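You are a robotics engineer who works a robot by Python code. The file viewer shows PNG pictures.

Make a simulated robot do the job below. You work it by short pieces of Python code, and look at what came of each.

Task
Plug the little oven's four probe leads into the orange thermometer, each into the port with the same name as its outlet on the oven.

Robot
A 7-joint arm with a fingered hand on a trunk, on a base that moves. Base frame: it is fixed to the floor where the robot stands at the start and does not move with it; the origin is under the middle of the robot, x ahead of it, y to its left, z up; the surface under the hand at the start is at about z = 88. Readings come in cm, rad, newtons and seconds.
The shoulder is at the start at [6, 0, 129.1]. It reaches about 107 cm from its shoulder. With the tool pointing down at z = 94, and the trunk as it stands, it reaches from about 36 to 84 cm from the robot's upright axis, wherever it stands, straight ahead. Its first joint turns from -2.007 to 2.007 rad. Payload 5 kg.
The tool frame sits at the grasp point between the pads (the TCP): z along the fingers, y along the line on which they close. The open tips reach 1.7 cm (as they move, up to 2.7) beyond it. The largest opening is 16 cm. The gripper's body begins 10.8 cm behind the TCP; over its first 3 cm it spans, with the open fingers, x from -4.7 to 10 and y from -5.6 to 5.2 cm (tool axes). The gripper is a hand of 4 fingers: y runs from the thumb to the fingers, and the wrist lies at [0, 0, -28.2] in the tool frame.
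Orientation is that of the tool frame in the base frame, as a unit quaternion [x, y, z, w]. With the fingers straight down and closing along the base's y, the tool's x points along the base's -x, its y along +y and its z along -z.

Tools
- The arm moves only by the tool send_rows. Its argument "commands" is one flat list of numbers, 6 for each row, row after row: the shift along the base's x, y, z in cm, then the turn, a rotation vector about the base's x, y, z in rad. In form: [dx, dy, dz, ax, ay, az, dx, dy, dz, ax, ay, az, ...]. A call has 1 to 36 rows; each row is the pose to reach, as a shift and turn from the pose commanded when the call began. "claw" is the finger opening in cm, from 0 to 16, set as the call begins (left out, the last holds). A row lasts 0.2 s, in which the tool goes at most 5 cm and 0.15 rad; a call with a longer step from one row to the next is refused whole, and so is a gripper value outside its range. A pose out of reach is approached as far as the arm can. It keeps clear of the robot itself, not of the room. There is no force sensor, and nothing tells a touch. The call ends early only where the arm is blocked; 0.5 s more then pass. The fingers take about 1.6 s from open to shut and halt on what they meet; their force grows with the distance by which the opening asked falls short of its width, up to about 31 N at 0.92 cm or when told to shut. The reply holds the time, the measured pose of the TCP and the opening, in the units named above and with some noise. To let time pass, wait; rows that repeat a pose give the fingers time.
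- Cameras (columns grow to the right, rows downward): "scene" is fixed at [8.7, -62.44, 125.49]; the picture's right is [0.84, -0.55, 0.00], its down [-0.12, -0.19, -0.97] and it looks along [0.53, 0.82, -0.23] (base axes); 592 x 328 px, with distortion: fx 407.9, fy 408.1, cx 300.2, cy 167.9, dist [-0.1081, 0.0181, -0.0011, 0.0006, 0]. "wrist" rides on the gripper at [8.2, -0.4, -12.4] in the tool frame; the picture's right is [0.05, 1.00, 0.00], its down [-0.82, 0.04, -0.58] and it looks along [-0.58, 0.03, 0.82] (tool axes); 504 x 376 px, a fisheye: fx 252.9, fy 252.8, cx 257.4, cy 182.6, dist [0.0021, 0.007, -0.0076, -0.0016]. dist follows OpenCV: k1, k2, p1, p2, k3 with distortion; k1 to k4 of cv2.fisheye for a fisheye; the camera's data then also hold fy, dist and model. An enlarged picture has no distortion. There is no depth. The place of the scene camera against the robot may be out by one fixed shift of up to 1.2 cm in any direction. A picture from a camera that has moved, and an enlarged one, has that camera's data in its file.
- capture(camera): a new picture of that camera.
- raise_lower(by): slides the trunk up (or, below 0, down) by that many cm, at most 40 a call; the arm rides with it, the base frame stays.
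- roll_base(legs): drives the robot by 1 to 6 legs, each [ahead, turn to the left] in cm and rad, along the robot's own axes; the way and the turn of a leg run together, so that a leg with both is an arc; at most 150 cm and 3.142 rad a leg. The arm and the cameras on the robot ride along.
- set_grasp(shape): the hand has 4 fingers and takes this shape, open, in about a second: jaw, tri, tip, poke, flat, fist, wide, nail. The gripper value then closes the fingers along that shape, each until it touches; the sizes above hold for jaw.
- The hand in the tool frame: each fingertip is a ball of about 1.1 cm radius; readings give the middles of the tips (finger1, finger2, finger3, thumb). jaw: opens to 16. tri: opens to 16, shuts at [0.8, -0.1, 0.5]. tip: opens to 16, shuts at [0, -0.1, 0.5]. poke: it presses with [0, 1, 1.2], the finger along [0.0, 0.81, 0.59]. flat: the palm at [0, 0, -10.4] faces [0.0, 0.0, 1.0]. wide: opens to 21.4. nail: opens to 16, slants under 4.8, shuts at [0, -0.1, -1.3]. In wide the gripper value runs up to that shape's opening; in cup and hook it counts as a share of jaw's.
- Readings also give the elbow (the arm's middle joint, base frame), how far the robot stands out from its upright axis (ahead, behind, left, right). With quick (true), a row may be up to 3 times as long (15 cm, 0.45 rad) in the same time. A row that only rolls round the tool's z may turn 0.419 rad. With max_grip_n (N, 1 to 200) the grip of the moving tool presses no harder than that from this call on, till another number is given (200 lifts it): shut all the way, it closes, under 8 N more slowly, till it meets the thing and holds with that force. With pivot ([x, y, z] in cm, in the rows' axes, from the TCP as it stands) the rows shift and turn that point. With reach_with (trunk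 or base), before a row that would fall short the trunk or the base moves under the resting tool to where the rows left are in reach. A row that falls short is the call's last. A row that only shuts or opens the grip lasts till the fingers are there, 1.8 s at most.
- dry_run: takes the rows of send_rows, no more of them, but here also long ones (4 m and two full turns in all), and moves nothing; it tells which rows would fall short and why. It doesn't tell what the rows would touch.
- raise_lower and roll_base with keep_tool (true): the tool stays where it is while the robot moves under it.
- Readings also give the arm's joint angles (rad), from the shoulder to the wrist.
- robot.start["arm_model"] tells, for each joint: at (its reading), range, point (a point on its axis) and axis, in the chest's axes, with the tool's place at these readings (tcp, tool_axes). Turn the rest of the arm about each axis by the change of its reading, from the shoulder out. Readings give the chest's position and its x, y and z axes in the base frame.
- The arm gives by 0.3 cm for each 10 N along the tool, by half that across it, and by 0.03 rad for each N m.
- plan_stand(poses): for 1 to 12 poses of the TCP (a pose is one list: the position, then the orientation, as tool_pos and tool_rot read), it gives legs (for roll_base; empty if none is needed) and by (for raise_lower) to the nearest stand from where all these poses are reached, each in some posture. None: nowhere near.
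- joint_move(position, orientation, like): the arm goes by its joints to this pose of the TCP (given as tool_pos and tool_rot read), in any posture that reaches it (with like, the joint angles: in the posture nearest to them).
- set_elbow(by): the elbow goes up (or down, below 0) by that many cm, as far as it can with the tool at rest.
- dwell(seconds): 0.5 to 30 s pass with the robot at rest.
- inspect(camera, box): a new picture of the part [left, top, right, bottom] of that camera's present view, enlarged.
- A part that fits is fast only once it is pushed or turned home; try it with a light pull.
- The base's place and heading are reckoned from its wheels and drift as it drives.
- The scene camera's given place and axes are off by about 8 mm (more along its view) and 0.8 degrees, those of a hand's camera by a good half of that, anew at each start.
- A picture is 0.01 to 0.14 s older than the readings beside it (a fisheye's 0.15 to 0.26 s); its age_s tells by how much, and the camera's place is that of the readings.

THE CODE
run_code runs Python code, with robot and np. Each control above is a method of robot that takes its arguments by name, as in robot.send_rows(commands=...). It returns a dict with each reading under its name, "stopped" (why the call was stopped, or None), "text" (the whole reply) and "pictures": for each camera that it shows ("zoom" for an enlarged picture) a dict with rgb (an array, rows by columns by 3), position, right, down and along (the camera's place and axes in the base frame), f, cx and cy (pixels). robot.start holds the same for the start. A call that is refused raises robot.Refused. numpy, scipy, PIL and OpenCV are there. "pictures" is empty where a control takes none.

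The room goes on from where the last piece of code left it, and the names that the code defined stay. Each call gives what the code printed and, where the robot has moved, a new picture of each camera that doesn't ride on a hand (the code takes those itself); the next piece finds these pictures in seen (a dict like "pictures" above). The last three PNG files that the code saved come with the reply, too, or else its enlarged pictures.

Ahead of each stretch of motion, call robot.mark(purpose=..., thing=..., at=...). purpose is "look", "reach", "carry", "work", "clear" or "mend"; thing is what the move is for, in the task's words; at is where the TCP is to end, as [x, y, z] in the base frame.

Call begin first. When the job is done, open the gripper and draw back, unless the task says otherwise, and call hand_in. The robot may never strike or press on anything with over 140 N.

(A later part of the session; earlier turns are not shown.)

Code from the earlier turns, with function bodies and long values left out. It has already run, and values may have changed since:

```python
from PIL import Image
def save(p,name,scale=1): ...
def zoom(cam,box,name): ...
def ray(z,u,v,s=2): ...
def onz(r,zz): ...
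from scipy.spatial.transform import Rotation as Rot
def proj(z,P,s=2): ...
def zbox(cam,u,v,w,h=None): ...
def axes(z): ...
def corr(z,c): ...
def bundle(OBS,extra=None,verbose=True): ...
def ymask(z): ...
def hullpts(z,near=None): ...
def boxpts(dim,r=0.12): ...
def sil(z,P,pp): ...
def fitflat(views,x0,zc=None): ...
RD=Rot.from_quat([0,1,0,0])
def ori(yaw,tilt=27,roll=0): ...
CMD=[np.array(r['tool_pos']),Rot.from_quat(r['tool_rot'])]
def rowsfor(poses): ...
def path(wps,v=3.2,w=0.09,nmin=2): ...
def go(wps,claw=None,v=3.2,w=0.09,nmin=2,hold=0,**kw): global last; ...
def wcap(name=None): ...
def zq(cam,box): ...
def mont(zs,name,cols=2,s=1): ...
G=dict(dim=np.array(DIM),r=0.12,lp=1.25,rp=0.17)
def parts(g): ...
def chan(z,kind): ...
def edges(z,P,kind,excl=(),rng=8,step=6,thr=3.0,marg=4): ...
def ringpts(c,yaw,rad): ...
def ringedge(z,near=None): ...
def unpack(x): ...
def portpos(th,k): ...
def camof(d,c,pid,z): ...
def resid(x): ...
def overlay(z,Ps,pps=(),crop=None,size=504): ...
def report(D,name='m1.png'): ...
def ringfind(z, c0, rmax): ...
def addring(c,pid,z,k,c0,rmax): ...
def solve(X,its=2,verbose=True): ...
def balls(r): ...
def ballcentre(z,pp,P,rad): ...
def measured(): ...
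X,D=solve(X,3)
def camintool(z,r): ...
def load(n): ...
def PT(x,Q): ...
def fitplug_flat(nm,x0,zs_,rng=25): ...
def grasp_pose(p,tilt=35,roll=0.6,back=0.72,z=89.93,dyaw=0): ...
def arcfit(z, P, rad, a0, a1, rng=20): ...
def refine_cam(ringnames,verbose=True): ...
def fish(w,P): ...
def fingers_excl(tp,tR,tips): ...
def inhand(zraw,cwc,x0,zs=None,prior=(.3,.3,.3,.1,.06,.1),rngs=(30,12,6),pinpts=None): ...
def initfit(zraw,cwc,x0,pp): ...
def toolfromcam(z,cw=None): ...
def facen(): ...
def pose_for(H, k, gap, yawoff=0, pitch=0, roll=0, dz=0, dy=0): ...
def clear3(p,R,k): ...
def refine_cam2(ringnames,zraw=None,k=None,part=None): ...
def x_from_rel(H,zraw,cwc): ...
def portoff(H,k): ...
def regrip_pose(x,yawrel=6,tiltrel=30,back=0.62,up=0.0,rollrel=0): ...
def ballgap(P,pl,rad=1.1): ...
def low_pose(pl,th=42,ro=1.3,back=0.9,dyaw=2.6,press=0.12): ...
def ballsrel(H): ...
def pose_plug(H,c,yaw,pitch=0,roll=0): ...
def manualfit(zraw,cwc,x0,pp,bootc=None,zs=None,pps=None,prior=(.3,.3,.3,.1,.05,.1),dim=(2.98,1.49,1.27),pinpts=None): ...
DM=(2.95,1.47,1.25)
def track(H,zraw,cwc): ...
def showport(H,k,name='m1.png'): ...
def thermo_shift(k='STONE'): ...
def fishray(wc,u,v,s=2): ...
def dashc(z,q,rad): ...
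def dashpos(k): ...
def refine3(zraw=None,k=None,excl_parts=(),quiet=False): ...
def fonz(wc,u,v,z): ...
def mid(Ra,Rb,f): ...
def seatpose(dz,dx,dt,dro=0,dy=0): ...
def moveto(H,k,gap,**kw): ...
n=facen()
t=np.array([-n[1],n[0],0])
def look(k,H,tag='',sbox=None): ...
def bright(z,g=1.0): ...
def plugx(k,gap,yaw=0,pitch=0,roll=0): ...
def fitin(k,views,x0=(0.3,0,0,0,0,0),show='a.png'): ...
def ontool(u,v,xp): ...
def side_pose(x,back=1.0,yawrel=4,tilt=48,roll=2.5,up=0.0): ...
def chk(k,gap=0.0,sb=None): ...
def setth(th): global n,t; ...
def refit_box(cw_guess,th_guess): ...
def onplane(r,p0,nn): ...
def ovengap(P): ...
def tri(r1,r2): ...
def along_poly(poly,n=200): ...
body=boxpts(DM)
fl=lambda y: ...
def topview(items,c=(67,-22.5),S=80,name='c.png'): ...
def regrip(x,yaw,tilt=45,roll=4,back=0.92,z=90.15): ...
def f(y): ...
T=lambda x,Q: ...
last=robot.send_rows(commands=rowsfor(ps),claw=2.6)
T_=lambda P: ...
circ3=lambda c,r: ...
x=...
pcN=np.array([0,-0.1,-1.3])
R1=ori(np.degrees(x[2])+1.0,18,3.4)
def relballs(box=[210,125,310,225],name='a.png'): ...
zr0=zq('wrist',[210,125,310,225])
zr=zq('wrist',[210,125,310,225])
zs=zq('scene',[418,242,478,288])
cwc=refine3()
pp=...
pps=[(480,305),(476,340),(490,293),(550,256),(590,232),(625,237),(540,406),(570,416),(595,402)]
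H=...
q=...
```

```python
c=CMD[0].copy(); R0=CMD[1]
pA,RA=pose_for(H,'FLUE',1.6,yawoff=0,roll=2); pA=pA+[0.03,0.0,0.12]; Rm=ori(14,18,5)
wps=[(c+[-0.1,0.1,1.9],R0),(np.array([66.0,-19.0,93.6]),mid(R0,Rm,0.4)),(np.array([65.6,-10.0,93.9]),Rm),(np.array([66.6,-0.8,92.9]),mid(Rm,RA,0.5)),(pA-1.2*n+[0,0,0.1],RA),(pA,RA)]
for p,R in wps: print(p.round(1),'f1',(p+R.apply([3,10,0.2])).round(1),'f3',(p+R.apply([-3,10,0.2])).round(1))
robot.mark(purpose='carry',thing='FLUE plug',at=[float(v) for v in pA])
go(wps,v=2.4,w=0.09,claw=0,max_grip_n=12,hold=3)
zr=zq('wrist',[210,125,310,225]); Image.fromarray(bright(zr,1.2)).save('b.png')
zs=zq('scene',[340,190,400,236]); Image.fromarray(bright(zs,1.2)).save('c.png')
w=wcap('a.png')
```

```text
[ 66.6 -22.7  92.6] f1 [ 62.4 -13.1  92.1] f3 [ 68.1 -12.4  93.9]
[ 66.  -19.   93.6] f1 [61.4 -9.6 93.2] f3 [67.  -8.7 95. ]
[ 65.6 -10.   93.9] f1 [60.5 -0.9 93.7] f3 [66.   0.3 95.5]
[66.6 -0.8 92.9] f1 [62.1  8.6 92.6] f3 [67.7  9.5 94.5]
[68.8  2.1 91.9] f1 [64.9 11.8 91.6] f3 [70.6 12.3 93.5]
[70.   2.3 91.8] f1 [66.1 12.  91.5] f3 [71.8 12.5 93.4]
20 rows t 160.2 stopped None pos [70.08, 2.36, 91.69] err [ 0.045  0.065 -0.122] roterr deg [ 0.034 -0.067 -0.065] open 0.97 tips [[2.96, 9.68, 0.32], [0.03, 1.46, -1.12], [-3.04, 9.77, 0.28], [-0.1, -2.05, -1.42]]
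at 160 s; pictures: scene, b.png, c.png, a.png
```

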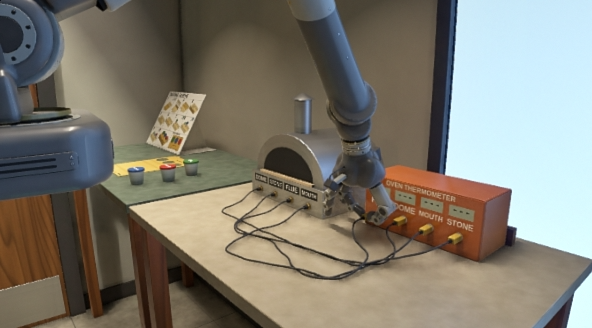

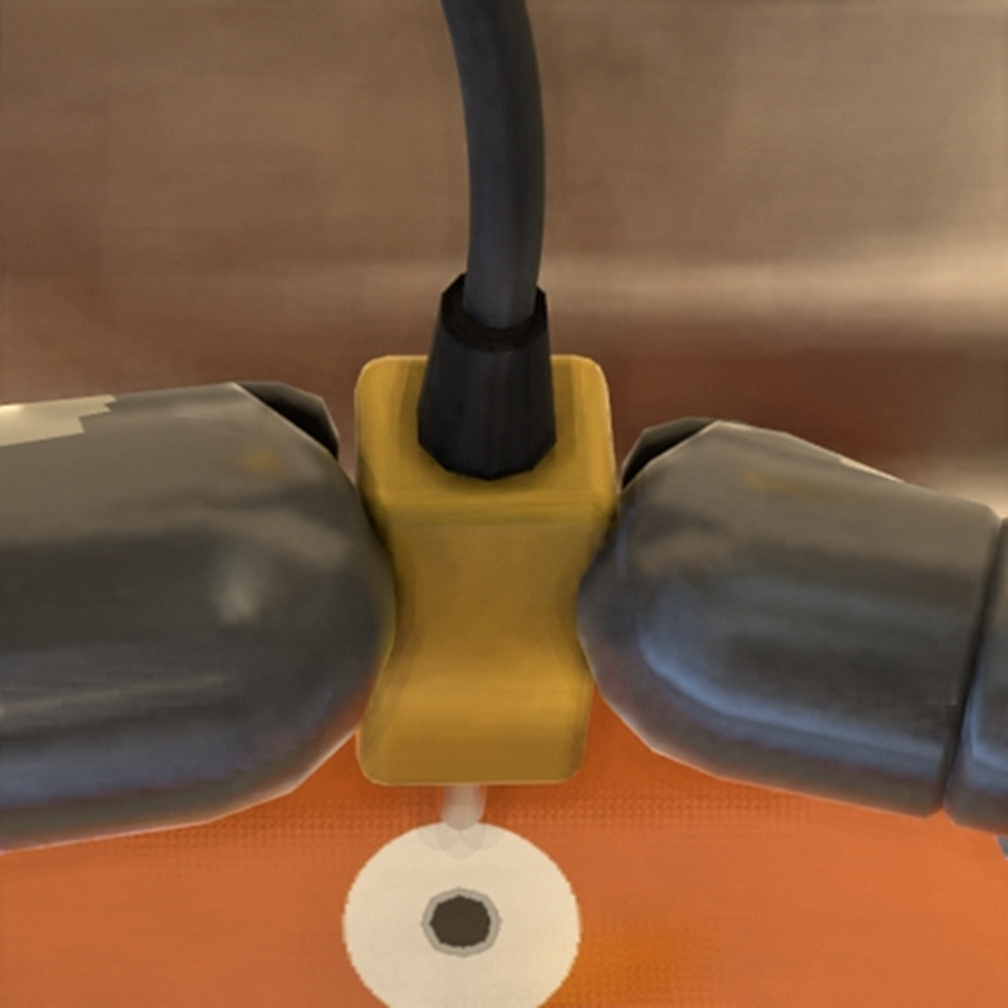

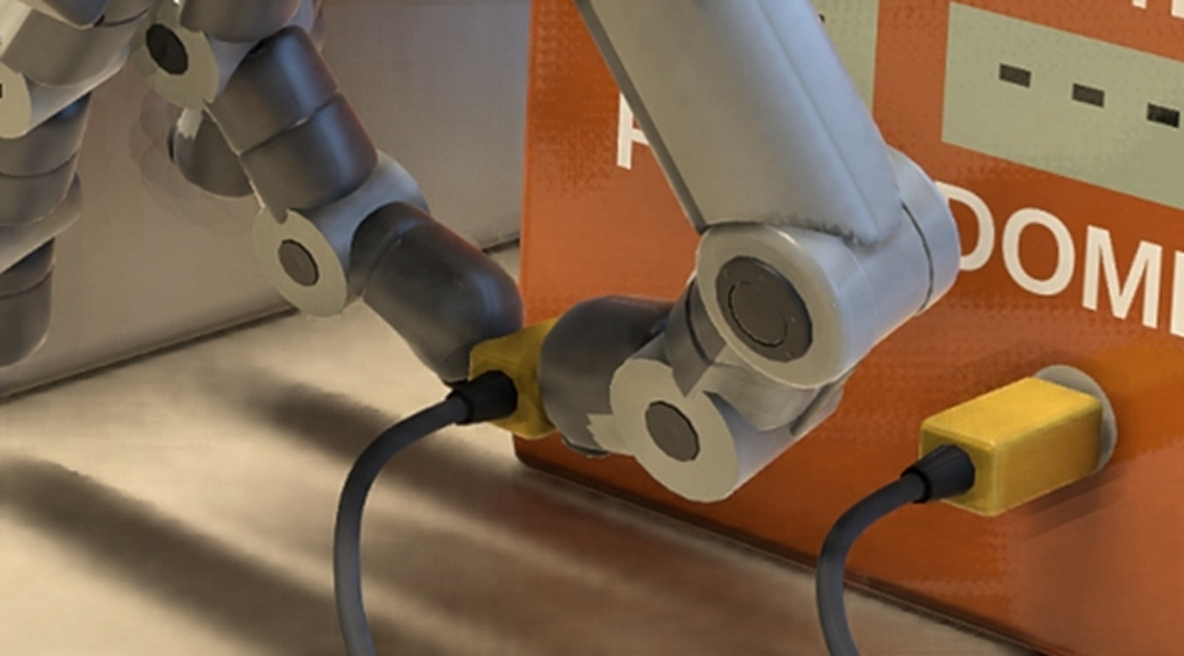

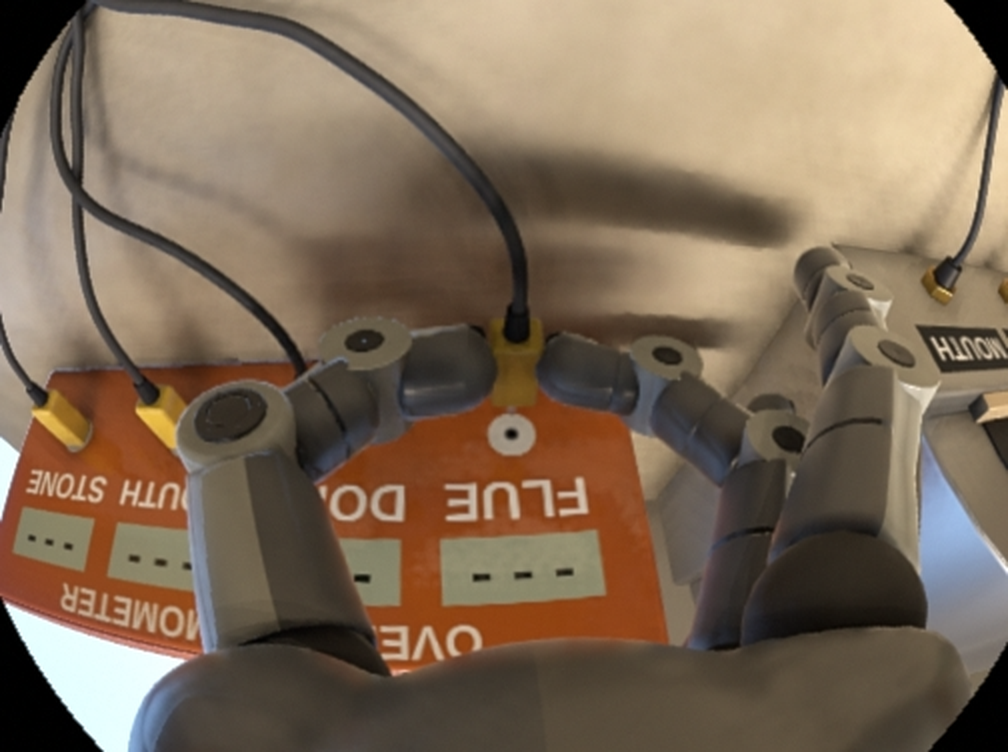

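```python
cwc=refit_box(refine3(),D['th'].copy()); print(D['th'],np.degrees(D['th'][3]))
cwc=refine3()
pp=[(388,355),(420,355),(578,356),(608,388),(613,470),(357,388),(355,470),(357,755),(385,785),(520,785),(560,784),(585,745),(591,690),(363,365),(601,364),(364,775),(577,775)]
pps=[(470,358),(469,376),(482,342),(520,331),(550,318),(505,430),(530,438),(550,431)]
H=manualfit(zr,cwc,x_from_rel(H,zr,cwc),pp,bootc=[(486,428),(493,318)],zs=corr(zs,D['cs']),pps=pps,dim=DM,pinpts=[(440,800),(485,800),(461,830)]); ballsrel(H); portoff(H,'FLUE')
mont([H['ims'][0][230:1008,100:878],np.pad(H['ims'][1][:,200:978],((0,122),(0,0),(0,0)))],'a.png')
zov=zq('wrist',[300,100,504,330]); save(zov,'b.png',2)
zov2=zq('scene',[300,165,385,228]); save(zov2,'c.png',2)
```

```text
cam dp [ 0.013 -0.097 -0.023  0.001  0.001 -0.001] dashes 7 [0.   0.   0.01 0.01 0.   0.   0.08] [('FLUE', 202, 0.6), ('MOUTH', 22, 0.47), ('STONE', 45, 0.32)]
box change [-0.014 -0.01 ] 0.06501794453346058 cam [-0.007 -0.102 -0.039  0.001  0.001 -0.002] 9 [('DOME', 56), ('MOUTH', 60), ('STONE', 55)] 7 [('FLUE', 202), ('MOUTH', 21), ('STONE', 45)] res 0.1900120534086471
[ 0.4 -0.3  0.7 -0.1  0.4 -0.2 -0.   1.1 -0.2  1.   0.4  1.1  0.3  0.6  0.3  0.6  0.6  0.6]
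[76.138 -7.409 92.133  0.128  6.821  0.909] 7.3375753394719325
cam dp [-0.013 -0.11  -0.044  0.001  0.001 -0.002] dashes 7 [0.   0.   0.01 0.01 0.   0.   0.08] [('FLUE', 202, 0.58), ('MOUTH', 19, 0.5), ('STONE', 46, 0.26)]
plug [70.407  2.08  92.148] yaw,pitch,roll [ 7.61  -0.109  2.279] +- [0.116 0.279 0.387] res [ 1.  1. -0.  1. -0.  1.  3.  1.  1.  1.  1.  0. -1. -1. -0. -3. -1. -0. -1. -0.  1. -2. -1. -0.  0. -0. -0. -2.  0.  1. -1. -2. -0. -0.  0.  0. -0.
  0.  0. -0. -0.] tip [73.247  2.46  92.154]
tool by vision [70.025  2.215 91.641] vs cmd [-0.01  -0.08  -0.171] [-0.024 -0.1    0.114]
in tool [-0.508 -0.136 -0.381] [179.095 -18.145 177.859] tip in tool [-3.23  -0.093  0.511]
thumb, finger in plug frame [-0.74  -1.937  0.779] [-0.717  1.583  0.602]
tip from port: along -1.607 left -0.074 up 0.021  yaw off 0.27 pitch -0.11
at 160 s; pictures: a.png, b.png, c.png
```

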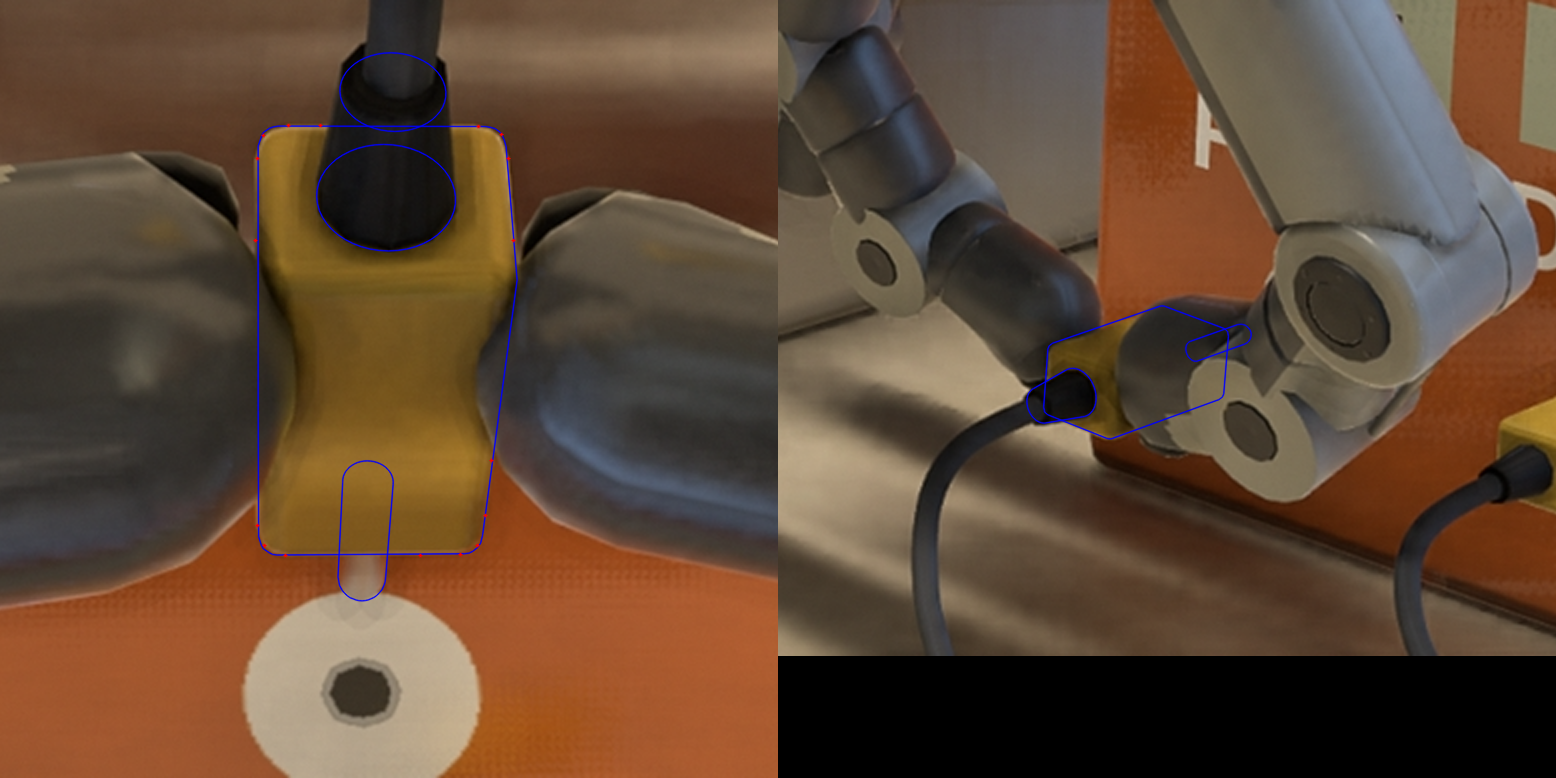

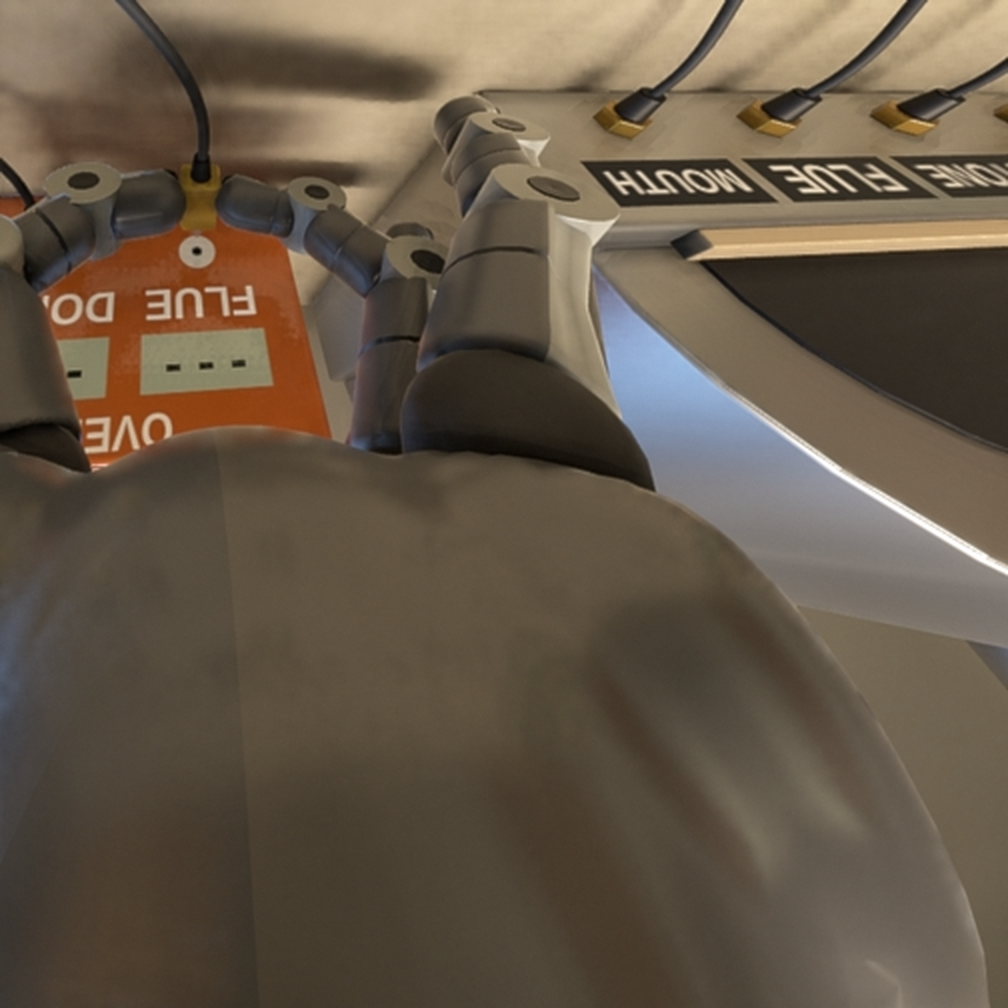

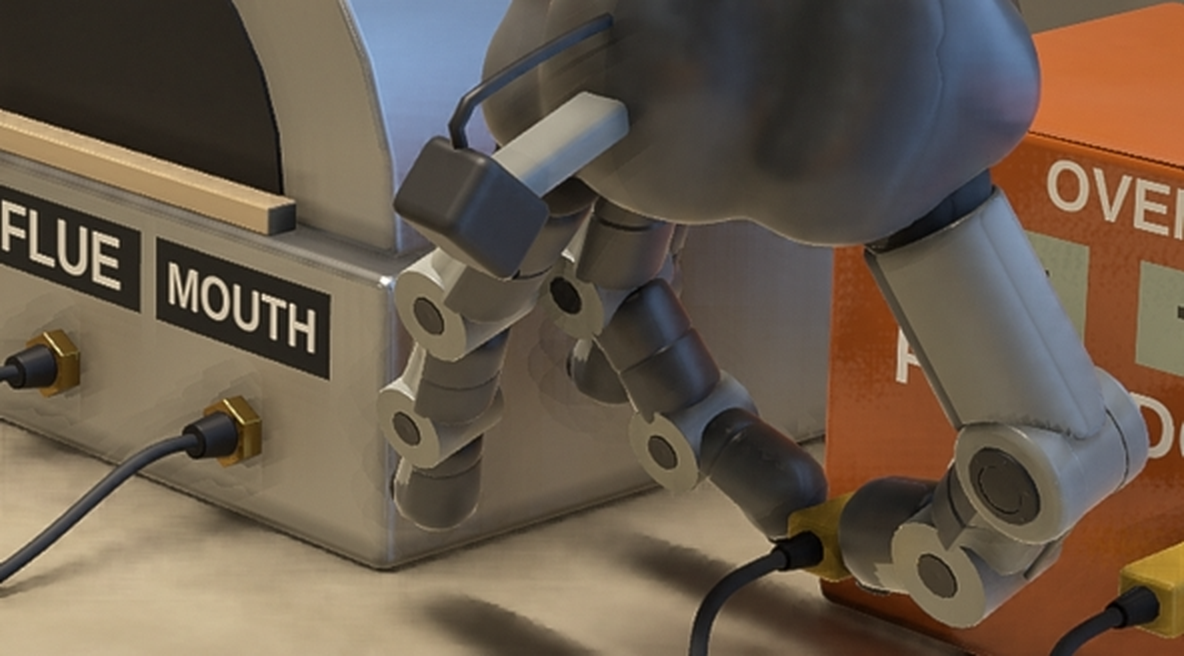

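```python
zovc=corr(zov,cwc); PF=portpos(D['th'],'FLUE'); loc=lambda P:(np.array([n,t,[0,0,1]])@(P-PF)).round(2)
for u,v in [(483,92),(405,182),(375,222),(325,282),(700,93)]: print(loc(onz(ray(zovc,u,v),87.98)))
z2c_=corr(zov2,D['cs'])
for u,v in [(388,571),(560,518),(660,488),(815,440)]: print('scene',loc(onz(ray(z2c_,u,v),87.98)))
p,R=moveto(H,'FLUE',0.25,yawoff=0.2,pitch=-0.3,roll=2.3); print(p-CMD[0])
robot.mark(purpose='work',thing='FLUE plug into the FLUE port',at=[float(v) for v in p+1.65*n])
go([(p+0.03*t,R)],v=0.5,hold=3,claw=0,max_grip_n=18)
def lookF(H):
    zr=zq('wrist',[210,125,310,225]); cwc=refine3(quiet=True); Hn=track(H,zr,cwc); o=portoff(Hn,'FLUE'); showport(Hn,'FLUE','a.png')
    zs=zq('scene',[358,200,394,228]); Image.fromarray(overlay(corr(zs,D['cs']),[PT(Hn['x'],boxpts(DM)),PT(Hn['x'],parts(G)[1]),ringpts(portpos(D['th'],'FLUE'),D['th'][3],D['th'][5])])).save('b.png')
    return zr,cwc,Hn,zs
zr,cwc,Hn,zs=lookF(H)
```

```text
[-6.42 13.21 -4.15]
[ 0.11 12.75 -4.15]
[ 4.49 12.78 -4.15]
[14.37 12.38 -4.15]
[-6.23 24.61 -4.15]
scene [-6.27 12.8  -4.15]
scene [-0.34 12.68 -4.15]
scene [ 3.27 12.56 -4.15]
scene [ 9.26 12.45 -4.15]
[ 1.338  0.251 -0.033]
8 rows t 161.9 stopped None pos [71.38, 2.78, 91.83] err [0.011 0.205 0.051] roterr deg [-0.011  0.12   0.006] open 0.91 tips [[2.97, 9.5, 0.35], [0.03, 1.46, -1.12], [-3.02, 9.5, 0.42], [-0.01, -1.98, -1.4]]
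tool vs cmd [-0.04   0.015 -0.086]
tip from port: along -0.266 left 0.134 up 0.068  yaw off 0.31 pitch -0.04
at 162 s; pictures: scene, a.png, b.png
```

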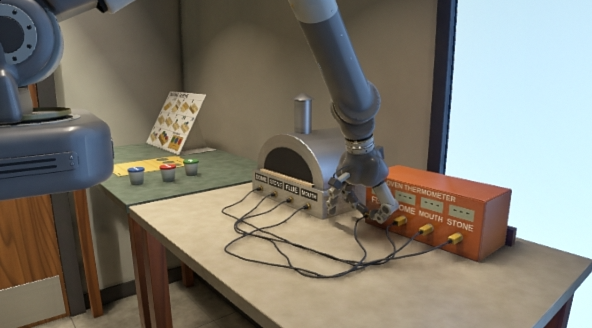

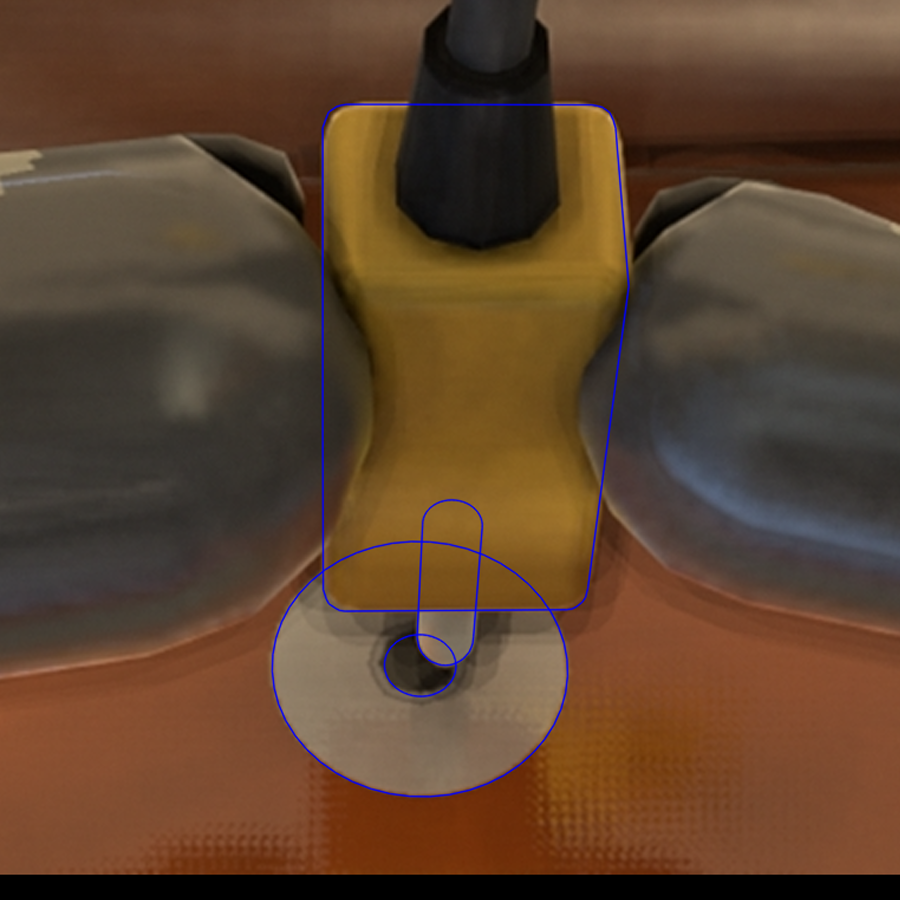

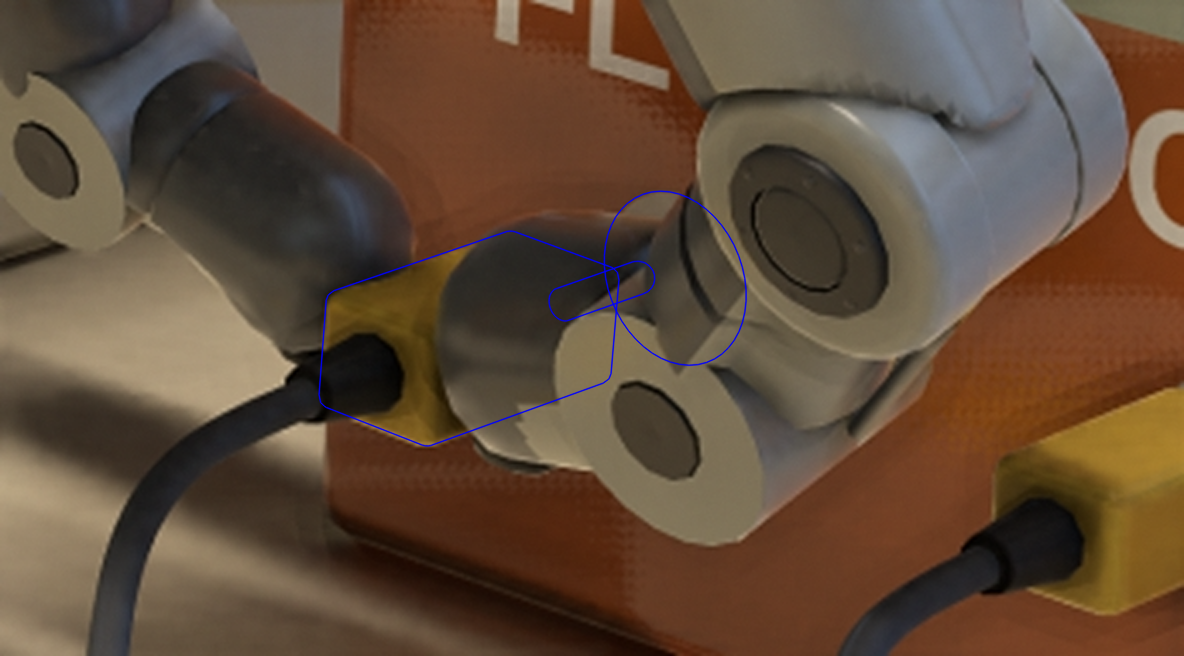

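```python
base=CMD[0]-0.16*t+[0,0,-0.08]; Rb=CMD[1]
go([(base+0.05*n,Rb),(base+0.5*n+[0,0,-0.02],Rb),(base+1.12*n+0.02*t+[0,0,-0.07],Rb)],v=0.3,hold=3)
zr,cwc,Hn,zs=lookF(H); Image.fromarray(bright(zr,1.3)).save('c.png')
```

```text
10 rows t 164.0 stopped None pos [72.33, 2.75, 91.74] err [-0.168  0.171  0.111] roterr deg [-0.011  0.12   0.006] open 0.89 tips [[3.01, 9.37, 0.4], [-0.03, 1.26, -1.17], [-3.02, 9.5, 0.42], [-0.01, -1.98, -1.4]]
tool vs cmd [-0.163  0.003 -0.005]
tip from port: along 0.731 left -0.009 up -0.002  yaw off 0.2 pitch -0.01
at 164 s; pictures: scene, a.png, b.png, c.png
```

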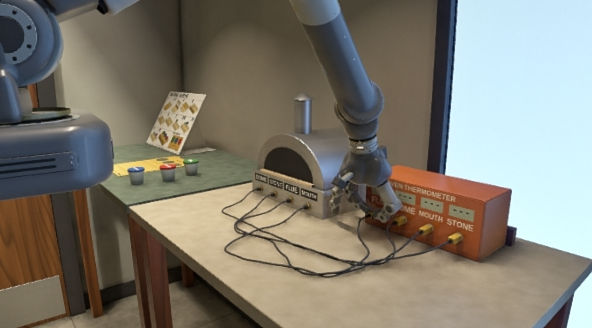

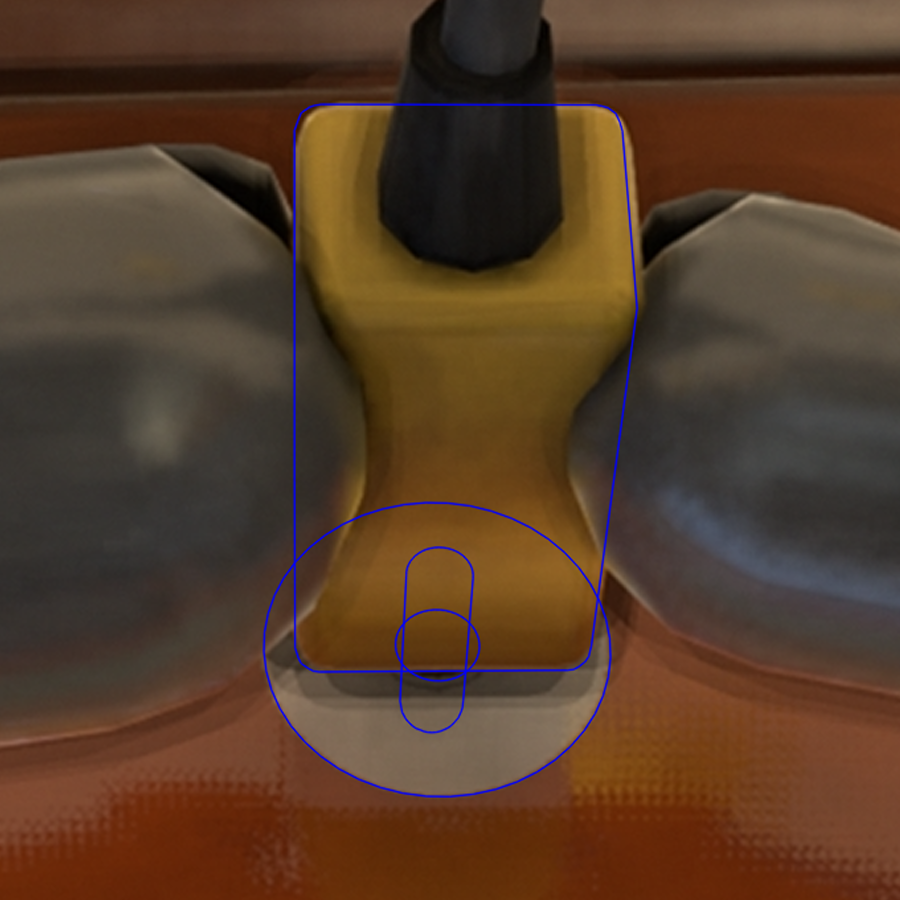

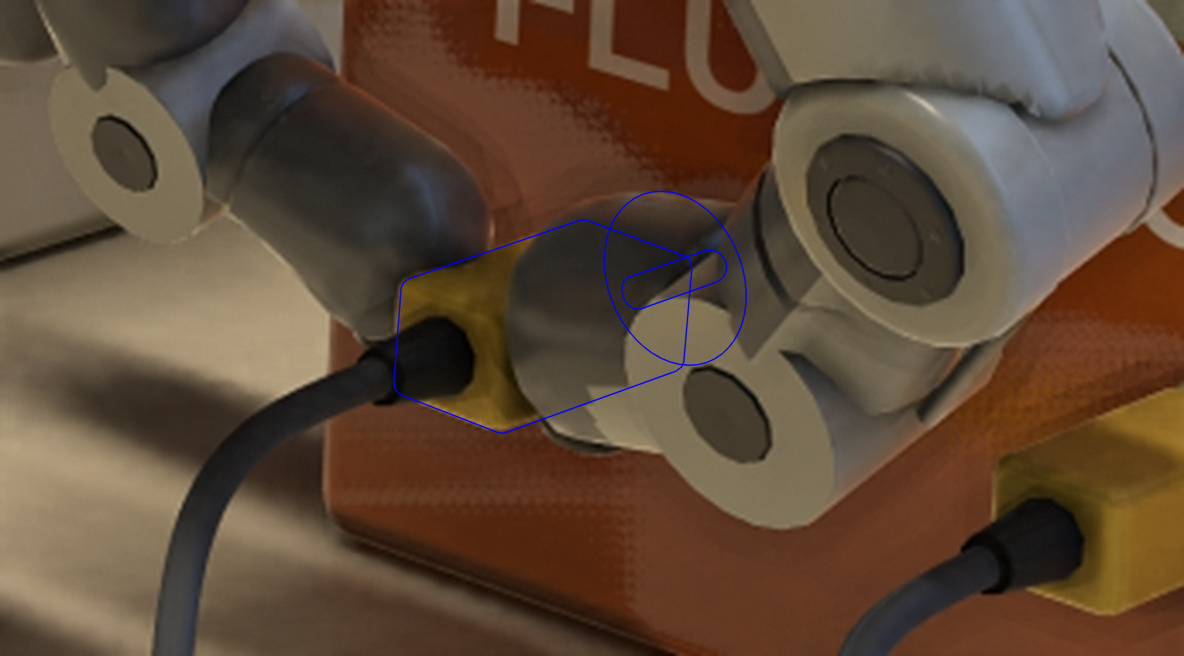

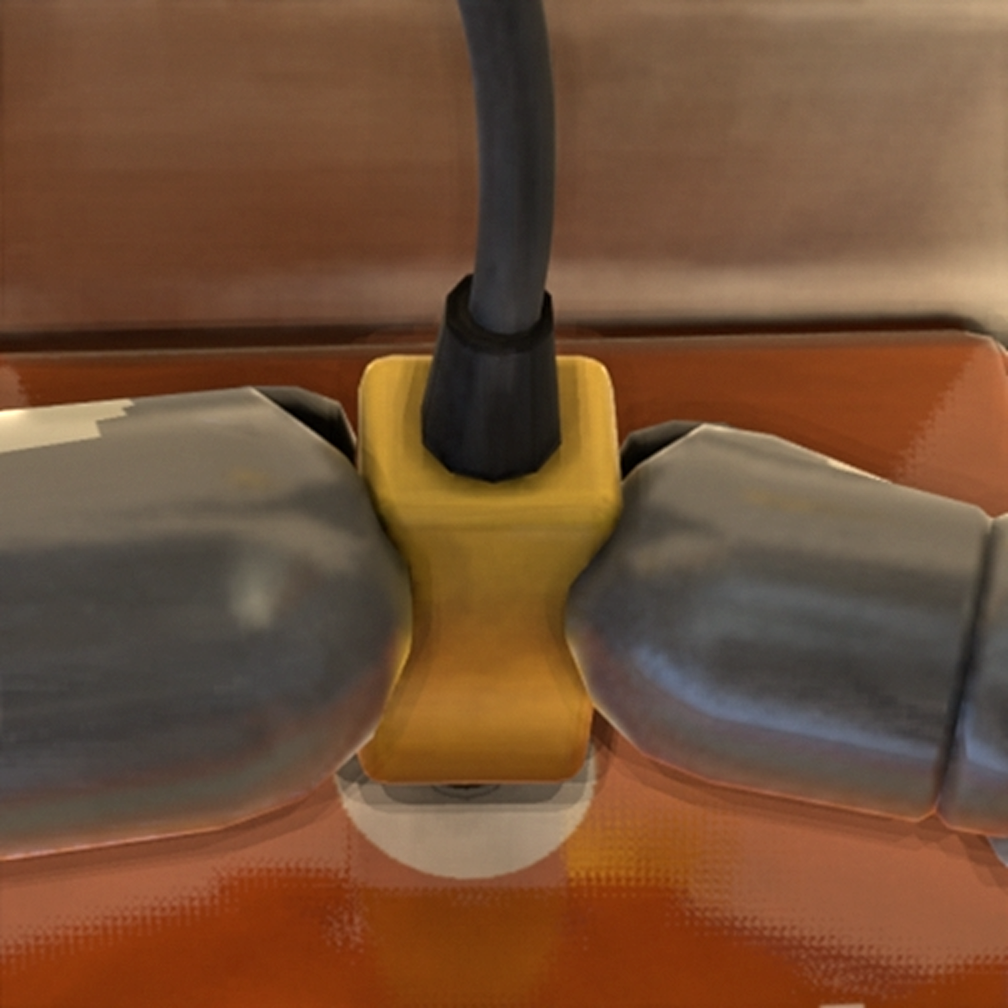

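```python
b2=CMD[0].copy()
go([(b2+0.55*n+[0,0,-0.08],Rb),(b2+1.12*n+[0,0,-0.12],Rb)],v=0.26,hold=3,claw=0,max_grip_n=24)
def chkF():
    zr=zq('wrist',[228,148,292,222]); cwc=refine3(quiet=True); Hn=track(H,zr,cwc); portoff(Hn,'FLUE')
    P=[PT(plugx('FLUE',0,roll=2.3),boxpts(DM)),ringpts(portpos(D['th'],'FLUE'),D['th'][3],D['th'][5])]; zd=zq('scene',[364,204,392,226])
    Image.fromarray(np.clip(overlay(corr(zr,cwc),P)*1.3,0,255).astype(np.uint8)).save('a.png'); Image.fromarray(np.clip(overlay(corr(zd,D['cs']),P)*1.3,0,255).astype(np.uint8)).save('b.png'); return zr,cwc,zd
zr,cwc,zd=chkF(); wcap('c.png');
```

```text
10 rows t 166.1 stopped None pos [72.96, 2.85, 91.51] err [-0.649  0.128  0.001] roterr deg [ 0.001  0.144 -0.112] open 0.84 tips [[3.01, 9.37, 0.4], [0.01, 1.44, -1.14], [-3.02, 9.5, 0.42], [0.03, -1.84, -1.52]]
tool vs cmd [-0.84  -0.097 -0.131]
tip from port: along 1.167 left -0.012 up -0.243  yaw off 0.35 pitch -0.09
at 166 s; pictures: scene, a.png, b.png, c.png
```

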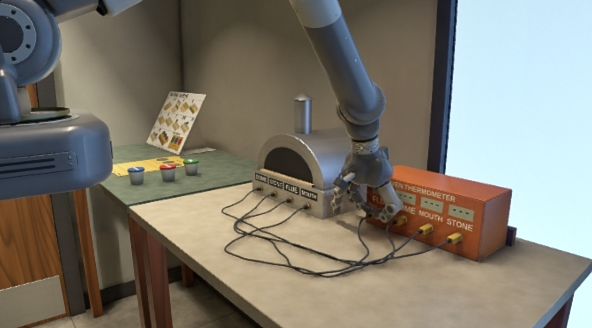

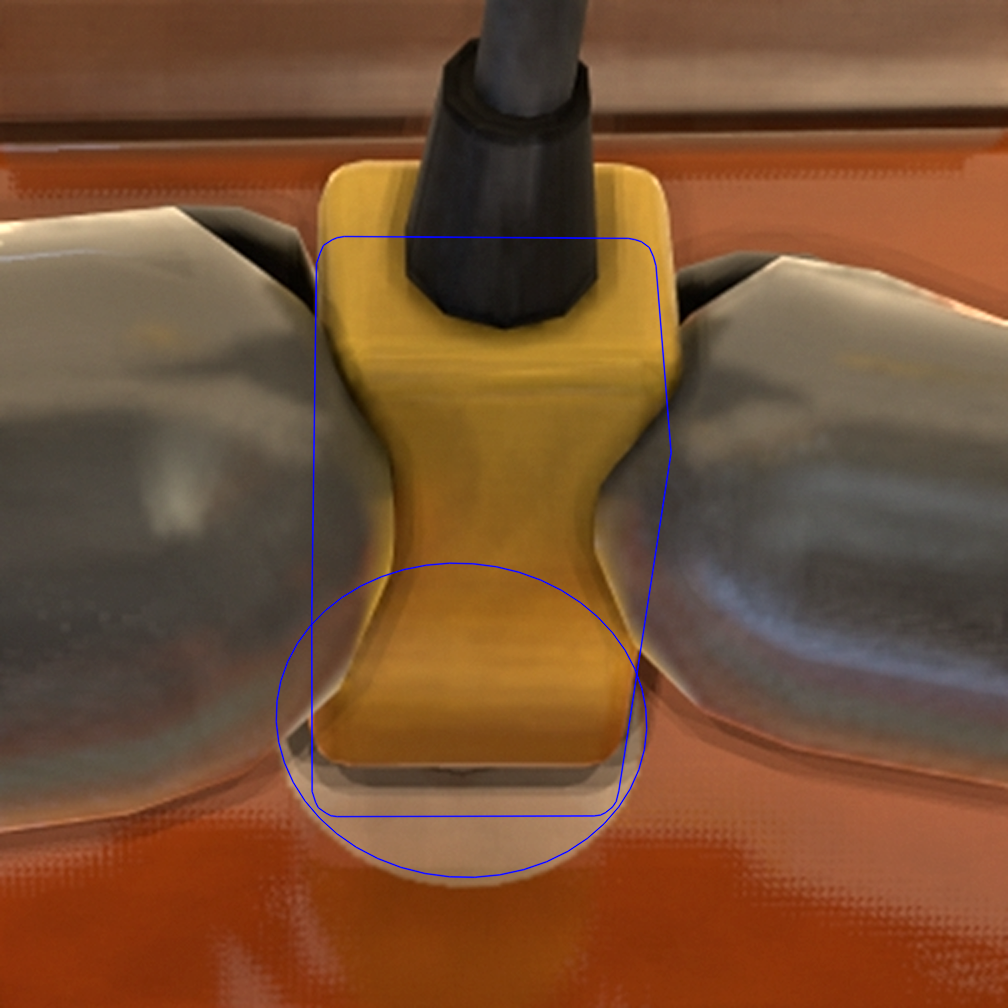

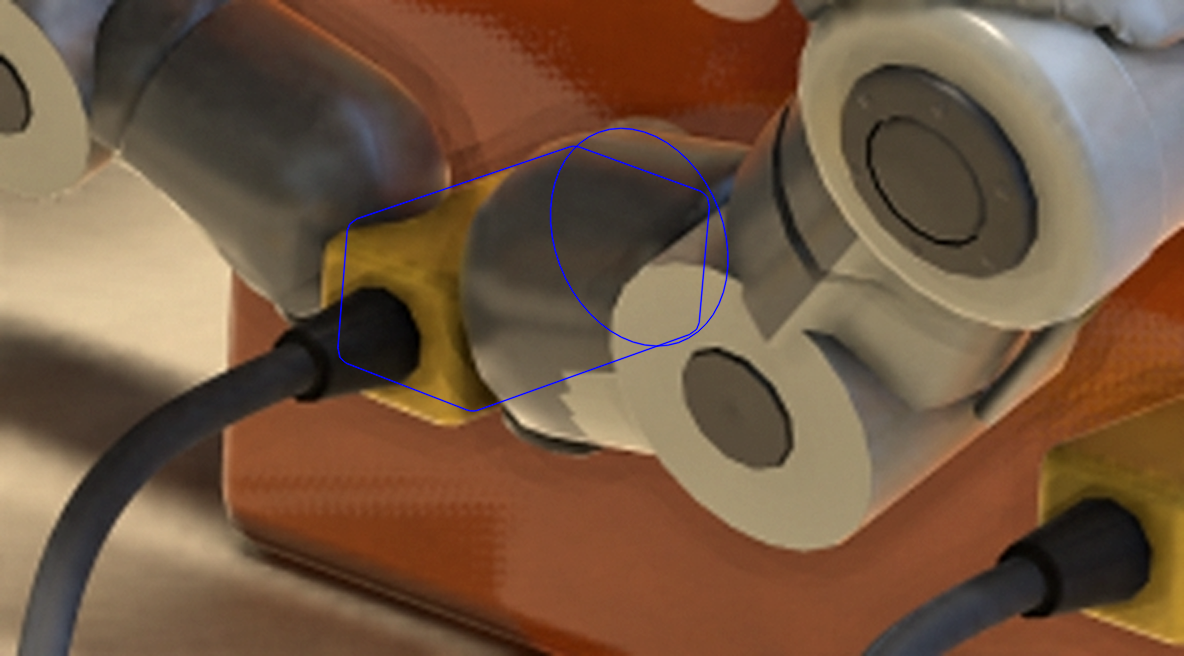

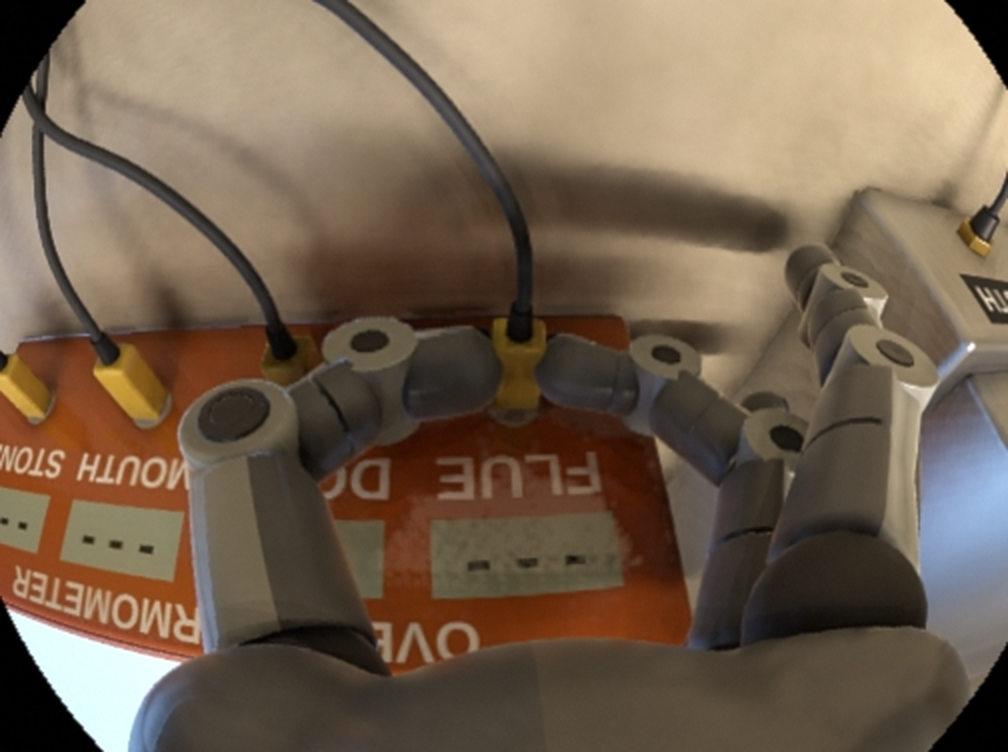

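```python
g=D['th'].copy(); g[:3]+=0.05*n; g[3]-=0.005
cwc=refit_box(refine3(),g); print(D['th'],np.degrees(D['th'][3]))
zr,cwc,zd=chkF()
y,xFl=fitin('FLUE',[(corr(zr,cwc),[(360,160),(400,160),(630,165),(668,205),(676,290),(681,370),(318,210),(315,280),(316,740),(350,765),(470,766),(590,764),(626,735),(636,670),(327,175),(658,176)],2.5),
 (corr(zd,D['cs']),[(324,260),(322,300),(338,232),(450,193),(490,179),(385,403),(440,424),(480,415)],4)],x0=(0.4,0,-2,2,0,0),show='c.png')
```

```text
cam dp [-0.276 -0.265 -0.123  0.002  0.001 -0.005] dashes 6 [0.01 0.   0.02 0.02 0.   0.02] [('MOUTH', 58, 0.81)]
box change [0.167 0.121] -0.9274224459932119 cam [-0.151 -0.09  -0.002  0.004 -0.    -0.   ] 9 [('DOME', 32), ('MOUTH', 57), ('STONE', 57)] 6 [('MOUTH', 58)] res 0.2283749743743633
[ 0.7 -0.2  0.6 -0.1  0.4 -0.2 -0.1  1.  -0.1  0.9  0.1  0.9  0.4  0.7  0.3  0.7  0.6  0.7]
[76.305 -7.288 92.133  0.112  6.821  0.909] 6.410152893478721
tool vs cmd [-0.682  0.031 -0.09 ]
tip from port: along 0.993 left 0.002 up -0.209  yaw off 1.1 pitch 0.03
FLUE gap,yaw,pitch,roll,dy,dz [ 0.46  0.24 -2.13  1.84  0.01 -0.03] +- [0.02 0.27 0.39 0.67 0.01 0.02] res 0.52
at 166 s; pictures: a.png, b.png, c.png
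```

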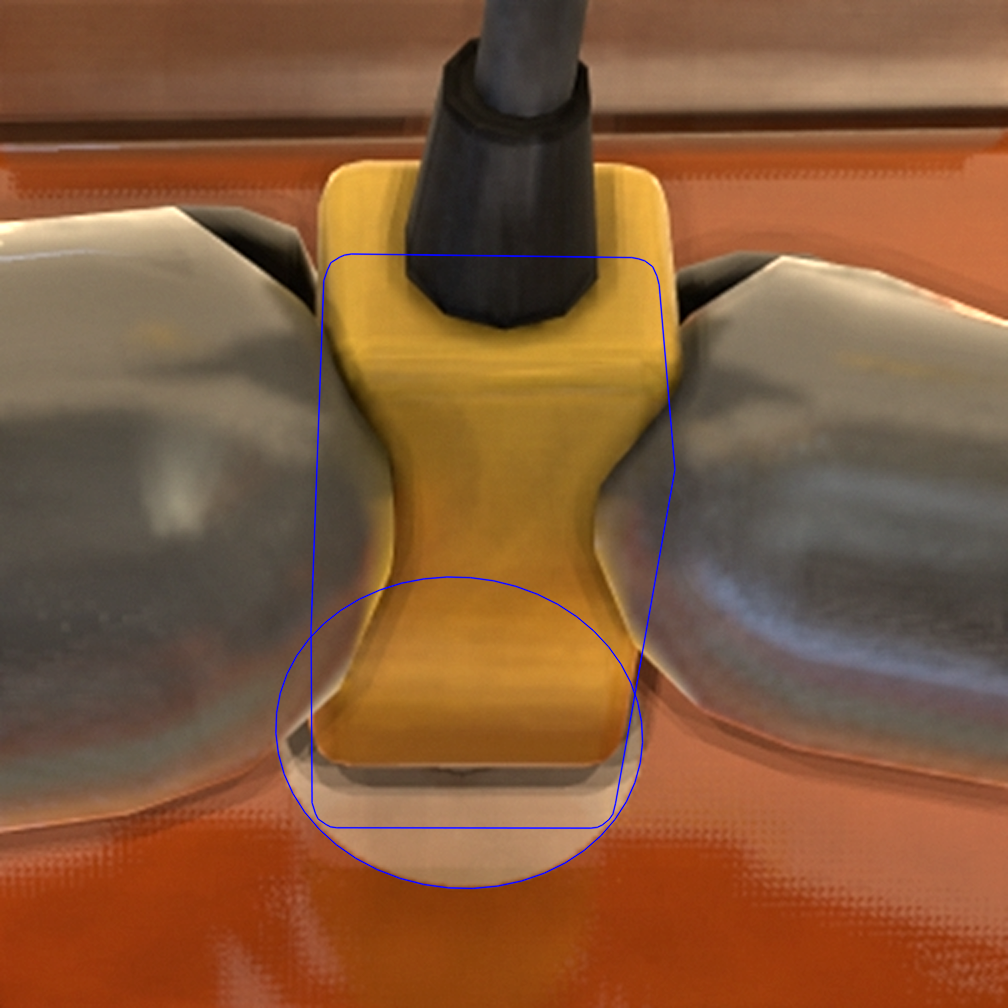

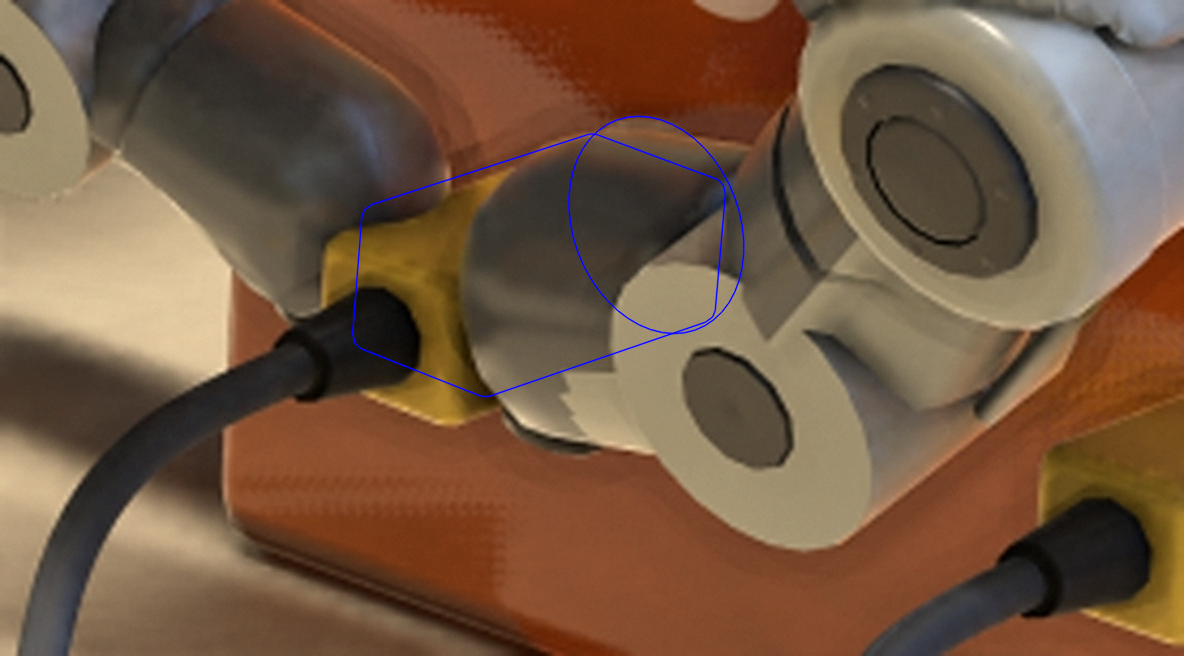

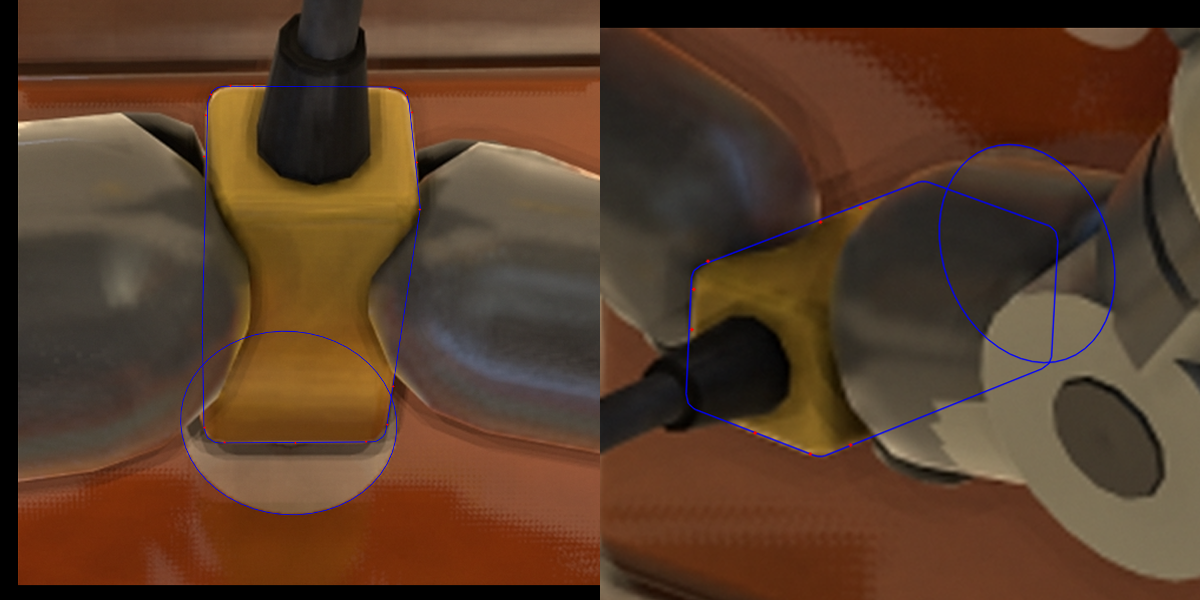

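```python
b2=CMD[0].copy()
go([(b2+0.03*n+[0,0,0.17],Rb),(b2+0.38*n+[0,0,0.17],Rb)],v=0.15,hold=3)
zr,cwc,zd=chkF()
```

```text
9 rows t 168.0 stopped None pos [73.49, 2.95, 91.58] err [-0.496  0.185 -0.099] roterr deg [0.096 0.239 0.03 ] open 0.83 tips [[3.01, 9.37, 0.4], [0.01, 1.44, -1.14], [-3.02, 9.5, 0.42], [0.03, -1.84, -1.52]]
tool vs cmd [-0.587  0.031 -0.132]
tip from port: along 1.468 left -0.011 up -0.082  yaw off 1.04 pitch 0.04
at 168 s; pictures: scene, a.png, b.png
```

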